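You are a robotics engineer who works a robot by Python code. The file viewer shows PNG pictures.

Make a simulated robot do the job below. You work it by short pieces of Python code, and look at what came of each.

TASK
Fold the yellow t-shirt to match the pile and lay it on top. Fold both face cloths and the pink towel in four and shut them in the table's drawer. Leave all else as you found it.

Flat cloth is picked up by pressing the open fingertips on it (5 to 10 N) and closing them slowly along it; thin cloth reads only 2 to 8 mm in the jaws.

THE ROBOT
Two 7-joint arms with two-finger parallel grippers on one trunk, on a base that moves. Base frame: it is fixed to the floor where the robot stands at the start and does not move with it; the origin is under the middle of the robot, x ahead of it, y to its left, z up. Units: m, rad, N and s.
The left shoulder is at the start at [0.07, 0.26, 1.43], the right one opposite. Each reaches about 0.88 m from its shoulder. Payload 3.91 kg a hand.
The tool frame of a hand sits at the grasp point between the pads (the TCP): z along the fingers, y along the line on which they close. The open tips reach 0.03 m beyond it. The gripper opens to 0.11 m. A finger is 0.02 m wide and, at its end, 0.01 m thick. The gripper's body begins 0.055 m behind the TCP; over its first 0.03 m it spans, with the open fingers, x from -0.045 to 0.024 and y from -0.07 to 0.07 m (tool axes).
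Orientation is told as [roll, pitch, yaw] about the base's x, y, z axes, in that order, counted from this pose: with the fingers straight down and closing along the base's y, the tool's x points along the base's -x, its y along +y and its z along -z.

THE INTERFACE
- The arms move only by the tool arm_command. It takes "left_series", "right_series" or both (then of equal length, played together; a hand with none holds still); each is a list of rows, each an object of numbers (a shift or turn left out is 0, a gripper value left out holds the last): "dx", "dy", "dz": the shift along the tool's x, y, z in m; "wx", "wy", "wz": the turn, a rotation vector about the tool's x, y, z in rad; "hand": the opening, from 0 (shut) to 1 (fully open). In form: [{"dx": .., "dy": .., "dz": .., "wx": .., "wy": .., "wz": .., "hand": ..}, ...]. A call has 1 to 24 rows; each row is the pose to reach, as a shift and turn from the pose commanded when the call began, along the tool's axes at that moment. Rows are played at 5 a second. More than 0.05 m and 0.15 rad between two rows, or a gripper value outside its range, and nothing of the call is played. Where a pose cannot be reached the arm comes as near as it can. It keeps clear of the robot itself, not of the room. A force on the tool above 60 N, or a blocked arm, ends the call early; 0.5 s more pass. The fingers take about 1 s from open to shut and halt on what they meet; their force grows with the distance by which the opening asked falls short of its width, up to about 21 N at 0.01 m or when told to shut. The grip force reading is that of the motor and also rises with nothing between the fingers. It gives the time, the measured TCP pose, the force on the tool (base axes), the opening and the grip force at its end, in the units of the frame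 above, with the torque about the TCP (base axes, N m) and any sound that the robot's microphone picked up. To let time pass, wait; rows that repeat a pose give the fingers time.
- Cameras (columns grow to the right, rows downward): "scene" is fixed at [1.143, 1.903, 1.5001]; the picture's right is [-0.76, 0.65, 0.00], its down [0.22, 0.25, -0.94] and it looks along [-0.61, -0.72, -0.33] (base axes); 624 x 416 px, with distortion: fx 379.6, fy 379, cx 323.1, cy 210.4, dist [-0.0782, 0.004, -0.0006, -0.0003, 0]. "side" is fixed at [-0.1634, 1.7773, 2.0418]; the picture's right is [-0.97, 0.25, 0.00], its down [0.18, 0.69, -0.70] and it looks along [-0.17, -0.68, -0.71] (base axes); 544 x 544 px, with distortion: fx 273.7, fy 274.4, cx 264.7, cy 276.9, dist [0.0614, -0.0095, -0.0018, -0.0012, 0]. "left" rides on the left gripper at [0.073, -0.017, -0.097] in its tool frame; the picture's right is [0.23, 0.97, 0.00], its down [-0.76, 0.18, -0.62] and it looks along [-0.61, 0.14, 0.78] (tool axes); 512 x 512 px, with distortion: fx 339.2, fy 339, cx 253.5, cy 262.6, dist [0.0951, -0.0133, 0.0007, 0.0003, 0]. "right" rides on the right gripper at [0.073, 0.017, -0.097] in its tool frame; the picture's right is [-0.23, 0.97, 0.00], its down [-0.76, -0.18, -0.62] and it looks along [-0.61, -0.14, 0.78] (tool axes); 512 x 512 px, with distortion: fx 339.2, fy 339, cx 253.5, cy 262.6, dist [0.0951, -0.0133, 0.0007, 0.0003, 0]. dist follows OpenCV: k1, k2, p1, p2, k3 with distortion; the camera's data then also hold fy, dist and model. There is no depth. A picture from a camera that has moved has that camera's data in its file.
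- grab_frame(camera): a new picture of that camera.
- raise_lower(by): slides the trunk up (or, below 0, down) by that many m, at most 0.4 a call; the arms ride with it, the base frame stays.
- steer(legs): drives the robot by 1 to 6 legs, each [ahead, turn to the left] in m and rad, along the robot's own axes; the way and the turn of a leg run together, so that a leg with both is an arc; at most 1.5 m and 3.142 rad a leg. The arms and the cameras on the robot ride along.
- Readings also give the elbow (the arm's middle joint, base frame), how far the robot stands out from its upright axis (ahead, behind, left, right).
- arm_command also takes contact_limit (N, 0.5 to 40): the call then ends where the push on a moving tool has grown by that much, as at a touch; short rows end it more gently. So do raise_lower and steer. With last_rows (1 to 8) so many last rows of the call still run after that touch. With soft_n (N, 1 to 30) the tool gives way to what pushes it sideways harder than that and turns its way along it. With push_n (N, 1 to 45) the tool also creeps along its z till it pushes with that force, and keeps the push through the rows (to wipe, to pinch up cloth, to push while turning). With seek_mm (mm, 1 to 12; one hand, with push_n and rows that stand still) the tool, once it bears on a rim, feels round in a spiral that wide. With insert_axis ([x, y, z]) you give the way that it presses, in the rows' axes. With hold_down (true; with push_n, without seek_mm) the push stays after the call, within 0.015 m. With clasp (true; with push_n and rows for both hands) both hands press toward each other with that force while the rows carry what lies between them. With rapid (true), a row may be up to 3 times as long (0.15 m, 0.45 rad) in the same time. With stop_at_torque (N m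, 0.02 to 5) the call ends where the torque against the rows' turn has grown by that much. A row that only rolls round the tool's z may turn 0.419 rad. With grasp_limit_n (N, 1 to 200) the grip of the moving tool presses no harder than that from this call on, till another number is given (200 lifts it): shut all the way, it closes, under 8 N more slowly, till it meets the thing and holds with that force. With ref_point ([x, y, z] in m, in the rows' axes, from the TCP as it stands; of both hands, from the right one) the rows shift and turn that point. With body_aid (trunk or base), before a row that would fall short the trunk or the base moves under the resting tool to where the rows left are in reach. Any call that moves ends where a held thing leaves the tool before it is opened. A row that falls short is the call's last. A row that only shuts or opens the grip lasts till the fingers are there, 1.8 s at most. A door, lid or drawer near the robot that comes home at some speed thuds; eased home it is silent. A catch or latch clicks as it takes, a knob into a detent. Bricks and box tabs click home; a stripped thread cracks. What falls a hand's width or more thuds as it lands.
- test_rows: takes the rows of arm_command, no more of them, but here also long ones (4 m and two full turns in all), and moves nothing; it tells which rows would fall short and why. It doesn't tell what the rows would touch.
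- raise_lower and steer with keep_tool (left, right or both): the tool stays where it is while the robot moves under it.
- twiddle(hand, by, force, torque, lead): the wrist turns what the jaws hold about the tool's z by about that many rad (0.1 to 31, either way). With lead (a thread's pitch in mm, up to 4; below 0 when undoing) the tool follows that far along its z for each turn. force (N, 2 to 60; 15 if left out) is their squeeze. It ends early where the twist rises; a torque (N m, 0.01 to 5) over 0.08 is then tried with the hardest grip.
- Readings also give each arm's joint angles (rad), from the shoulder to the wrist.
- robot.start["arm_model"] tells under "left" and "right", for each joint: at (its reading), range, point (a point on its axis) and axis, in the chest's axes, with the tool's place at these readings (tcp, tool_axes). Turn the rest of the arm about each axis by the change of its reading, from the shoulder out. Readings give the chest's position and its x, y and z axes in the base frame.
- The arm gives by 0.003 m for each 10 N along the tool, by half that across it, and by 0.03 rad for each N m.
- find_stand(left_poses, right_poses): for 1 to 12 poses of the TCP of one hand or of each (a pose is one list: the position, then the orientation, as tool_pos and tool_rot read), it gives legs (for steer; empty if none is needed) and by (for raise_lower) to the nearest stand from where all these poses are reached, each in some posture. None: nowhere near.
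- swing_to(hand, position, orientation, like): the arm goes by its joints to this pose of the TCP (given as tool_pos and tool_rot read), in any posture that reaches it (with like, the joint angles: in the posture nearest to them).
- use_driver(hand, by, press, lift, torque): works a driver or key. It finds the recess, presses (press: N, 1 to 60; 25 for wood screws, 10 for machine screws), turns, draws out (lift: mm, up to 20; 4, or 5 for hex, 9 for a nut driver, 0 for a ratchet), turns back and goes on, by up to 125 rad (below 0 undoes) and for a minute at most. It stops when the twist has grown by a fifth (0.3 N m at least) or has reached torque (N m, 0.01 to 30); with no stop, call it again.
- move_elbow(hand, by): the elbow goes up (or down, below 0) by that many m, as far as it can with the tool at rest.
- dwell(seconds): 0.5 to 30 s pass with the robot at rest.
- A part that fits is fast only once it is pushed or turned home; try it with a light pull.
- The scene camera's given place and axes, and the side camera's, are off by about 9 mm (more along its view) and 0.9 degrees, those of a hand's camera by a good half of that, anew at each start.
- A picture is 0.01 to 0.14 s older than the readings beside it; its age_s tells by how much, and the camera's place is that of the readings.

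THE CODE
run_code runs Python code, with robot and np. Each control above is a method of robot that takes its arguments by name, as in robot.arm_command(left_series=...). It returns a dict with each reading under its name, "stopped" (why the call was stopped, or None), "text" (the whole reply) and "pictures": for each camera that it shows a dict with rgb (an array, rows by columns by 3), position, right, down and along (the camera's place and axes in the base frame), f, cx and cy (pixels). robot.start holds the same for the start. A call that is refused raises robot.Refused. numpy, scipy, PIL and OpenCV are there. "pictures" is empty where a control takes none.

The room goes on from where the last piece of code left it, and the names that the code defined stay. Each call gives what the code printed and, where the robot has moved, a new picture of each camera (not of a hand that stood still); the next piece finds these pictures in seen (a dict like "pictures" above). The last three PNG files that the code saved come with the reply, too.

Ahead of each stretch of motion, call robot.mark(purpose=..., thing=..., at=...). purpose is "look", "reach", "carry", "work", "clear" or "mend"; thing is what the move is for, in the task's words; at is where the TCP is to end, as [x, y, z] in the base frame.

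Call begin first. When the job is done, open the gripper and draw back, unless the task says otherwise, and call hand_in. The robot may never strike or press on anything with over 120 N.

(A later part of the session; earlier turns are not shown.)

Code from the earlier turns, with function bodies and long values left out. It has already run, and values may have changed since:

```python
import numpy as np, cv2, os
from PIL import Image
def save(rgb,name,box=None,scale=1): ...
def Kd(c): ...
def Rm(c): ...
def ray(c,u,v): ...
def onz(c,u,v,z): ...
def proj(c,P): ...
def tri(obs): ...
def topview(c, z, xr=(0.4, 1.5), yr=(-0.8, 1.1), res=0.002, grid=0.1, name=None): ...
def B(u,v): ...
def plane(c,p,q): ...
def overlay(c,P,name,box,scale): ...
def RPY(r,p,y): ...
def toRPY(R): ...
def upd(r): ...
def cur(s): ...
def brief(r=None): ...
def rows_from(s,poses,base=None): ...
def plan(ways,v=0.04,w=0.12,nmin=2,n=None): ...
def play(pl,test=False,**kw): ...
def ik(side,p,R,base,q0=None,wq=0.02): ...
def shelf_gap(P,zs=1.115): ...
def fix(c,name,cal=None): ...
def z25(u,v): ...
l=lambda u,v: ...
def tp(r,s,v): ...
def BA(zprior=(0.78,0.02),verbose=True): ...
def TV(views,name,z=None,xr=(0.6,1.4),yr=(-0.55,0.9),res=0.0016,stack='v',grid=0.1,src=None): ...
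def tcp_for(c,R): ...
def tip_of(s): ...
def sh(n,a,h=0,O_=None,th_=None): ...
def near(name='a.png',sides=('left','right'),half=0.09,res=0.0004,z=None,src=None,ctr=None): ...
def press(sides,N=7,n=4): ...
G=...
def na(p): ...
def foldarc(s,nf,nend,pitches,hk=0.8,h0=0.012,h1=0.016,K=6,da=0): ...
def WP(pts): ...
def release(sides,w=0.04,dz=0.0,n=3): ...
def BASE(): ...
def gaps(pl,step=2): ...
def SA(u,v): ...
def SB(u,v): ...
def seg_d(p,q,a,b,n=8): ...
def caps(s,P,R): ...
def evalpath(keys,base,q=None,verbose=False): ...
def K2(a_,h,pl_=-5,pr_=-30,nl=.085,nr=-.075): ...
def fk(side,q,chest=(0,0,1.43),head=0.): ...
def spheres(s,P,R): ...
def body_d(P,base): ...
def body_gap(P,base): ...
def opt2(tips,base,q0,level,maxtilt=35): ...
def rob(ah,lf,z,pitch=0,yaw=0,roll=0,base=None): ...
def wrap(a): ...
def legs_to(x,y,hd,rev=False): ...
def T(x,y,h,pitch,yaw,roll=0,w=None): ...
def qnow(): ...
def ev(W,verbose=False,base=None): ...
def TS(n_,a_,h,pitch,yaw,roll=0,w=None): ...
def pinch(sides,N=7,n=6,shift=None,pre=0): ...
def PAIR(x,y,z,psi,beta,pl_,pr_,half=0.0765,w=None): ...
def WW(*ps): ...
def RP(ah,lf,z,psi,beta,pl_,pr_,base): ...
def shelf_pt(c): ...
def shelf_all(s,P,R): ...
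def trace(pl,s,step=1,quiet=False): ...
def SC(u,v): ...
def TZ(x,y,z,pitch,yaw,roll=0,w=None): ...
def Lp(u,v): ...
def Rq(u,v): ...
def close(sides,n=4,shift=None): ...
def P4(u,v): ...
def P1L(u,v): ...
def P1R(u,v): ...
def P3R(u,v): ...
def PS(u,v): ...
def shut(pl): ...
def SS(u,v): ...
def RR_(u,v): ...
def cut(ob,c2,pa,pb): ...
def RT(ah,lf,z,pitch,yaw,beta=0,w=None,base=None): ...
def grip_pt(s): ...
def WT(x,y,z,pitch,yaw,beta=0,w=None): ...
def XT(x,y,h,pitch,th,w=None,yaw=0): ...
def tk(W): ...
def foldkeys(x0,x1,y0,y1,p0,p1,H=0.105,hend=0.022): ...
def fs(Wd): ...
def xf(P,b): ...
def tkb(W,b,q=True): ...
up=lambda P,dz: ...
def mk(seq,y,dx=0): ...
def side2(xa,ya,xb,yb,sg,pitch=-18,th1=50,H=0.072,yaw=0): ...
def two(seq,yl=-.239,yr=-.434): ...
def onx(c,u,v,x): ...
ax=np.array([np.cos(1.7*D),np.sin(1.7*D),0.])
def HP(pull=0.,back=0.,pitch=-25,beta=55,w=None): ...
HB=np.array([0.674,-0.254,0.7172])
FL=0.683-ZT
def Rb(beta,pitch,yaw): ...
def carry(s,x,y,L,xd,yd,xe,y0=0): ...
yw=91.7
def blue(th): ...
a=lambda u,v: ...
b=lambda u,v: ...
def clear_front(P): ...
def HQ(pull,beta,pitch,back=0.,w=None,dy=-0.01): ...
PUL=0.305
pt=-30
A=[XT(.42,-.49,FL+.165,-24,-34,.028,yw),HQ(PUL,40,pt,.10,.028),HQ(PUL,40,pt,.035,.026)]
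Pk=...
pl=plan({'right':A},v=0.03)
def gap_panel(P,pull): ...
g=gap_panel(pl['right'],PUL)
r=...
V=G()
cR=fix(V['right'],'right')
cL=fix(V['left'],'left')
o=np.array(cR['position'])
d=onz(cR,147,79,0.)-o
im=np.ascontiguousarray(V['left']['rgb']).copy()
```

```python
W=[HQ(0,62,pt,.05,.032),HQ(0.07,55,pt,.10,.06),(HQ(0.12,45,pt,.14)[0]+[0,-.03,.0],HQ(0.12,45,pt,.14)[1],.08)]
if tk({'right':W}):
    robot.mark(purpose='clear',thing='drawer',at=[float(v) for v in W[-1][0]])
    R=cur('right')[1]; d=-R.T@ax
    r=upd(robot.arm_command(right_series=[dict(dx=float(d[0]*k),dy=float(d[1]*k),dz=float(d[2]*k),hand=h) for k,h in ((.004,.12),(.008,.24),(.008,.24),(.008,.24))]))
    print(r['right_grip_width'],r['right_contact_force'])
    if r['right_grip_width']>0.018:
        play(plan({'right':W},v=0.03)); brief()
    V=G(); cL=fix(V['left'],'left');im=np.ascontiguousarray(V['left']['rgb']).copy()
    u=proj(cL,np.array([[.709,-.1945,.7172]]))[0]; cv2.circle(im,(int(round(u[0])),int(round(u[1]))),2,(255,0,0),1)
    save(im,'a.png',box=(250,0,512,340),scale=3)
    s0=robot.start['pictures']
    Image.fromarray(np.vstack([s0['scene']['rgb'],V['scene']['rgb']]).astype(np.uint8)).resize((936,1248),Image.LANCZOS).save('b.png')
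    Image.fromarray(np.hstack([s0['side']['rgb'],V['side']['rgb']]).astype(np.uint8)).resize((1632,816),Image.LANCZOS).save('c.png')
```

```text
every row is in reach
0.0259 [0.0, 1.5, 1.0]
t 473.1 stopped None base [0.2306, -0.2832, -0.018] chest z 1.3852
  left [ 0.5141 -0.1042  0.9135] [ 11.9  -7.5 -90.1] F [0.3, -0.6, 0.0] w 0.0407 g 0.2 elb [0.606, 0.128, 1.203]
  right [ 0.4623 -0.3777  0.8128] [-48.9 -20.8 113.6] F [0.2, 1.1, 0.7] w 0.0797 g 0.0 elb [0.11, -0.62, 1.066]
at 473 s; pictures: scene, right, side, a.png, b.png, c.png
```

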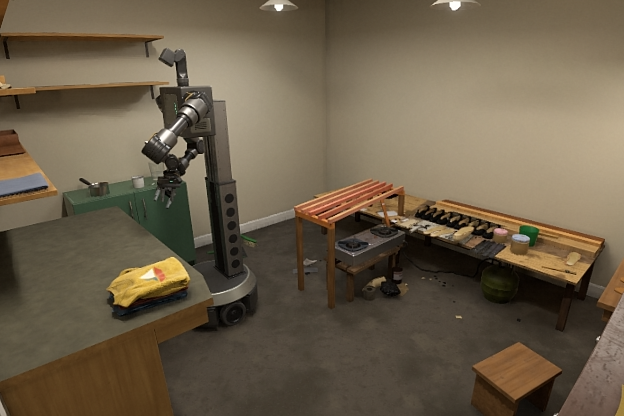

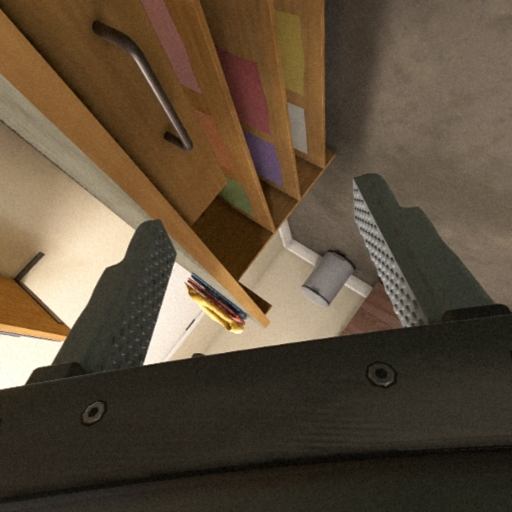

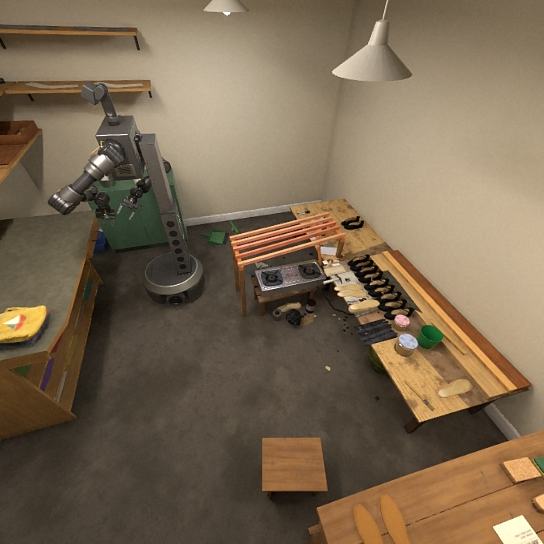

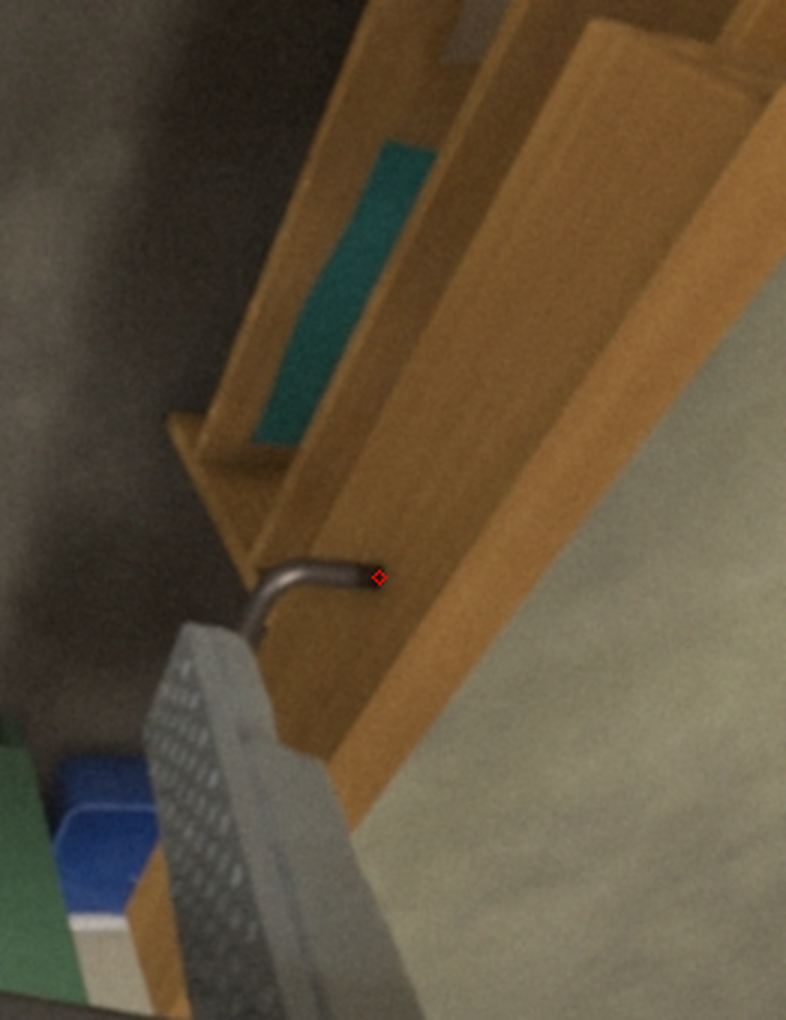

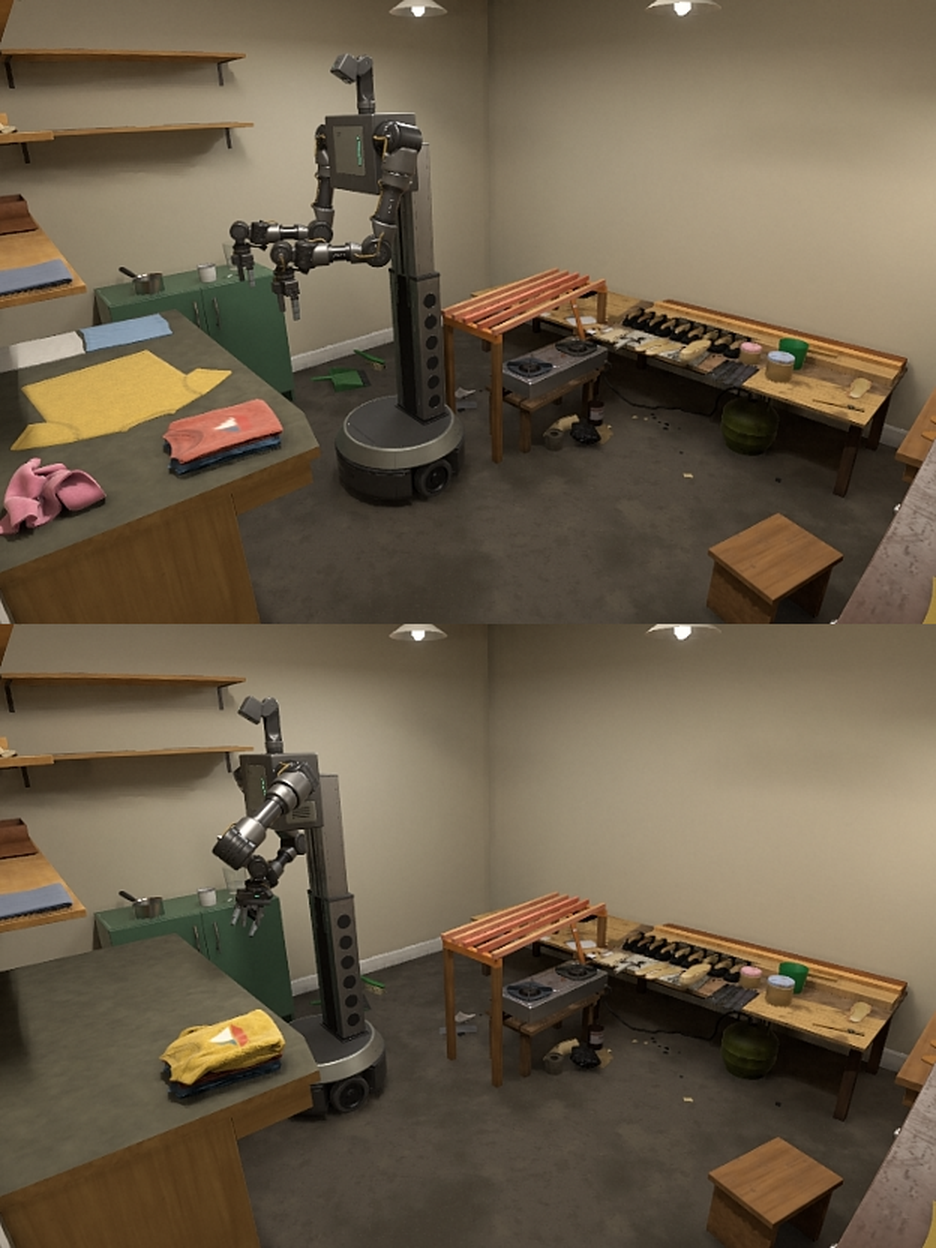

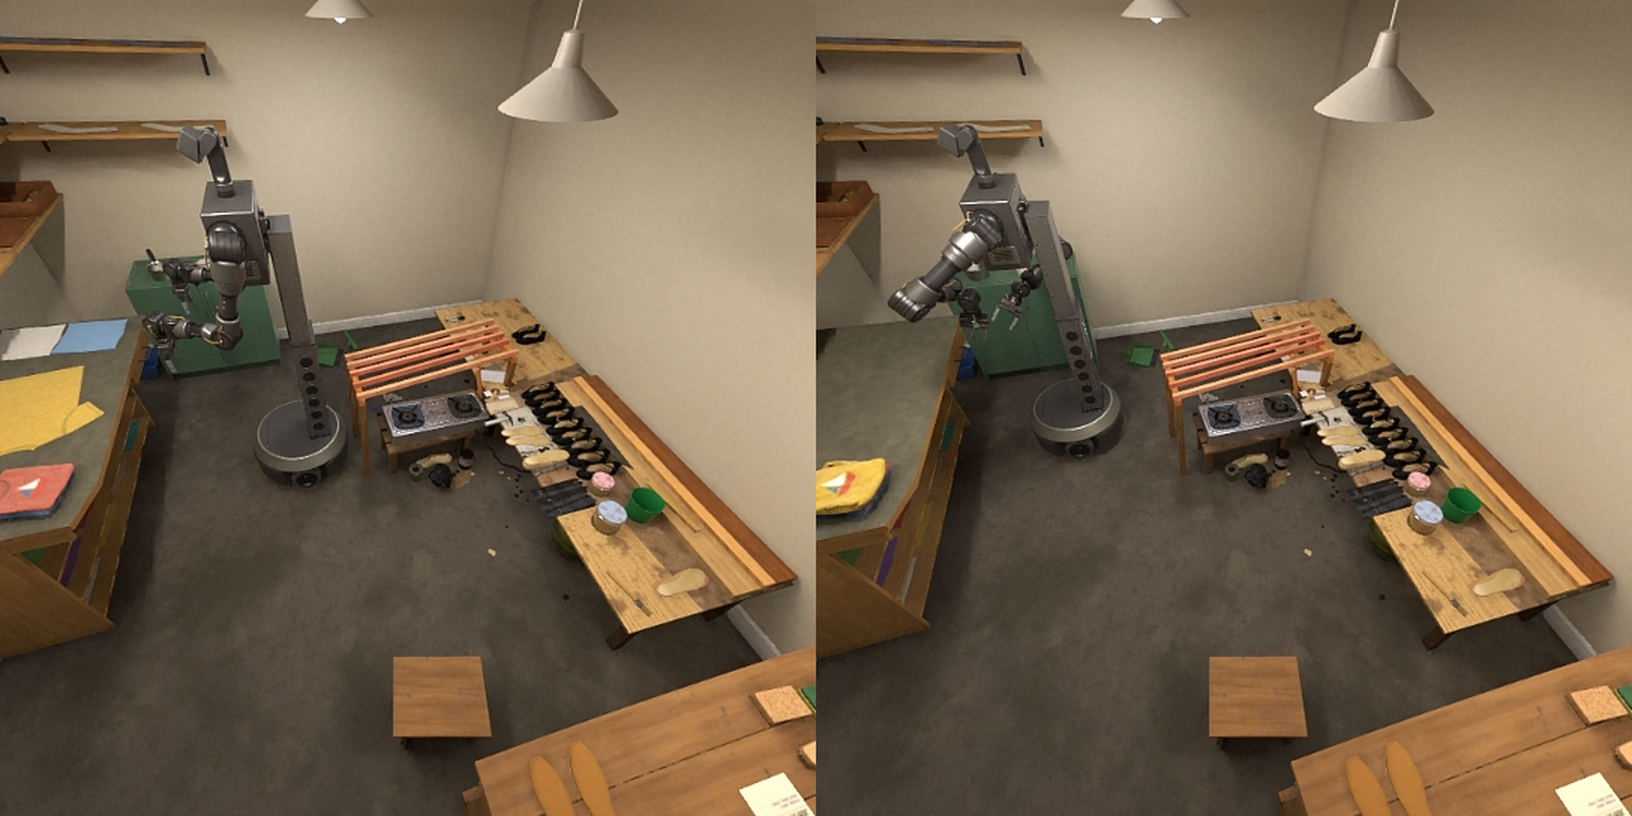

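Request:
hand_in()

```text
Handed in.
```

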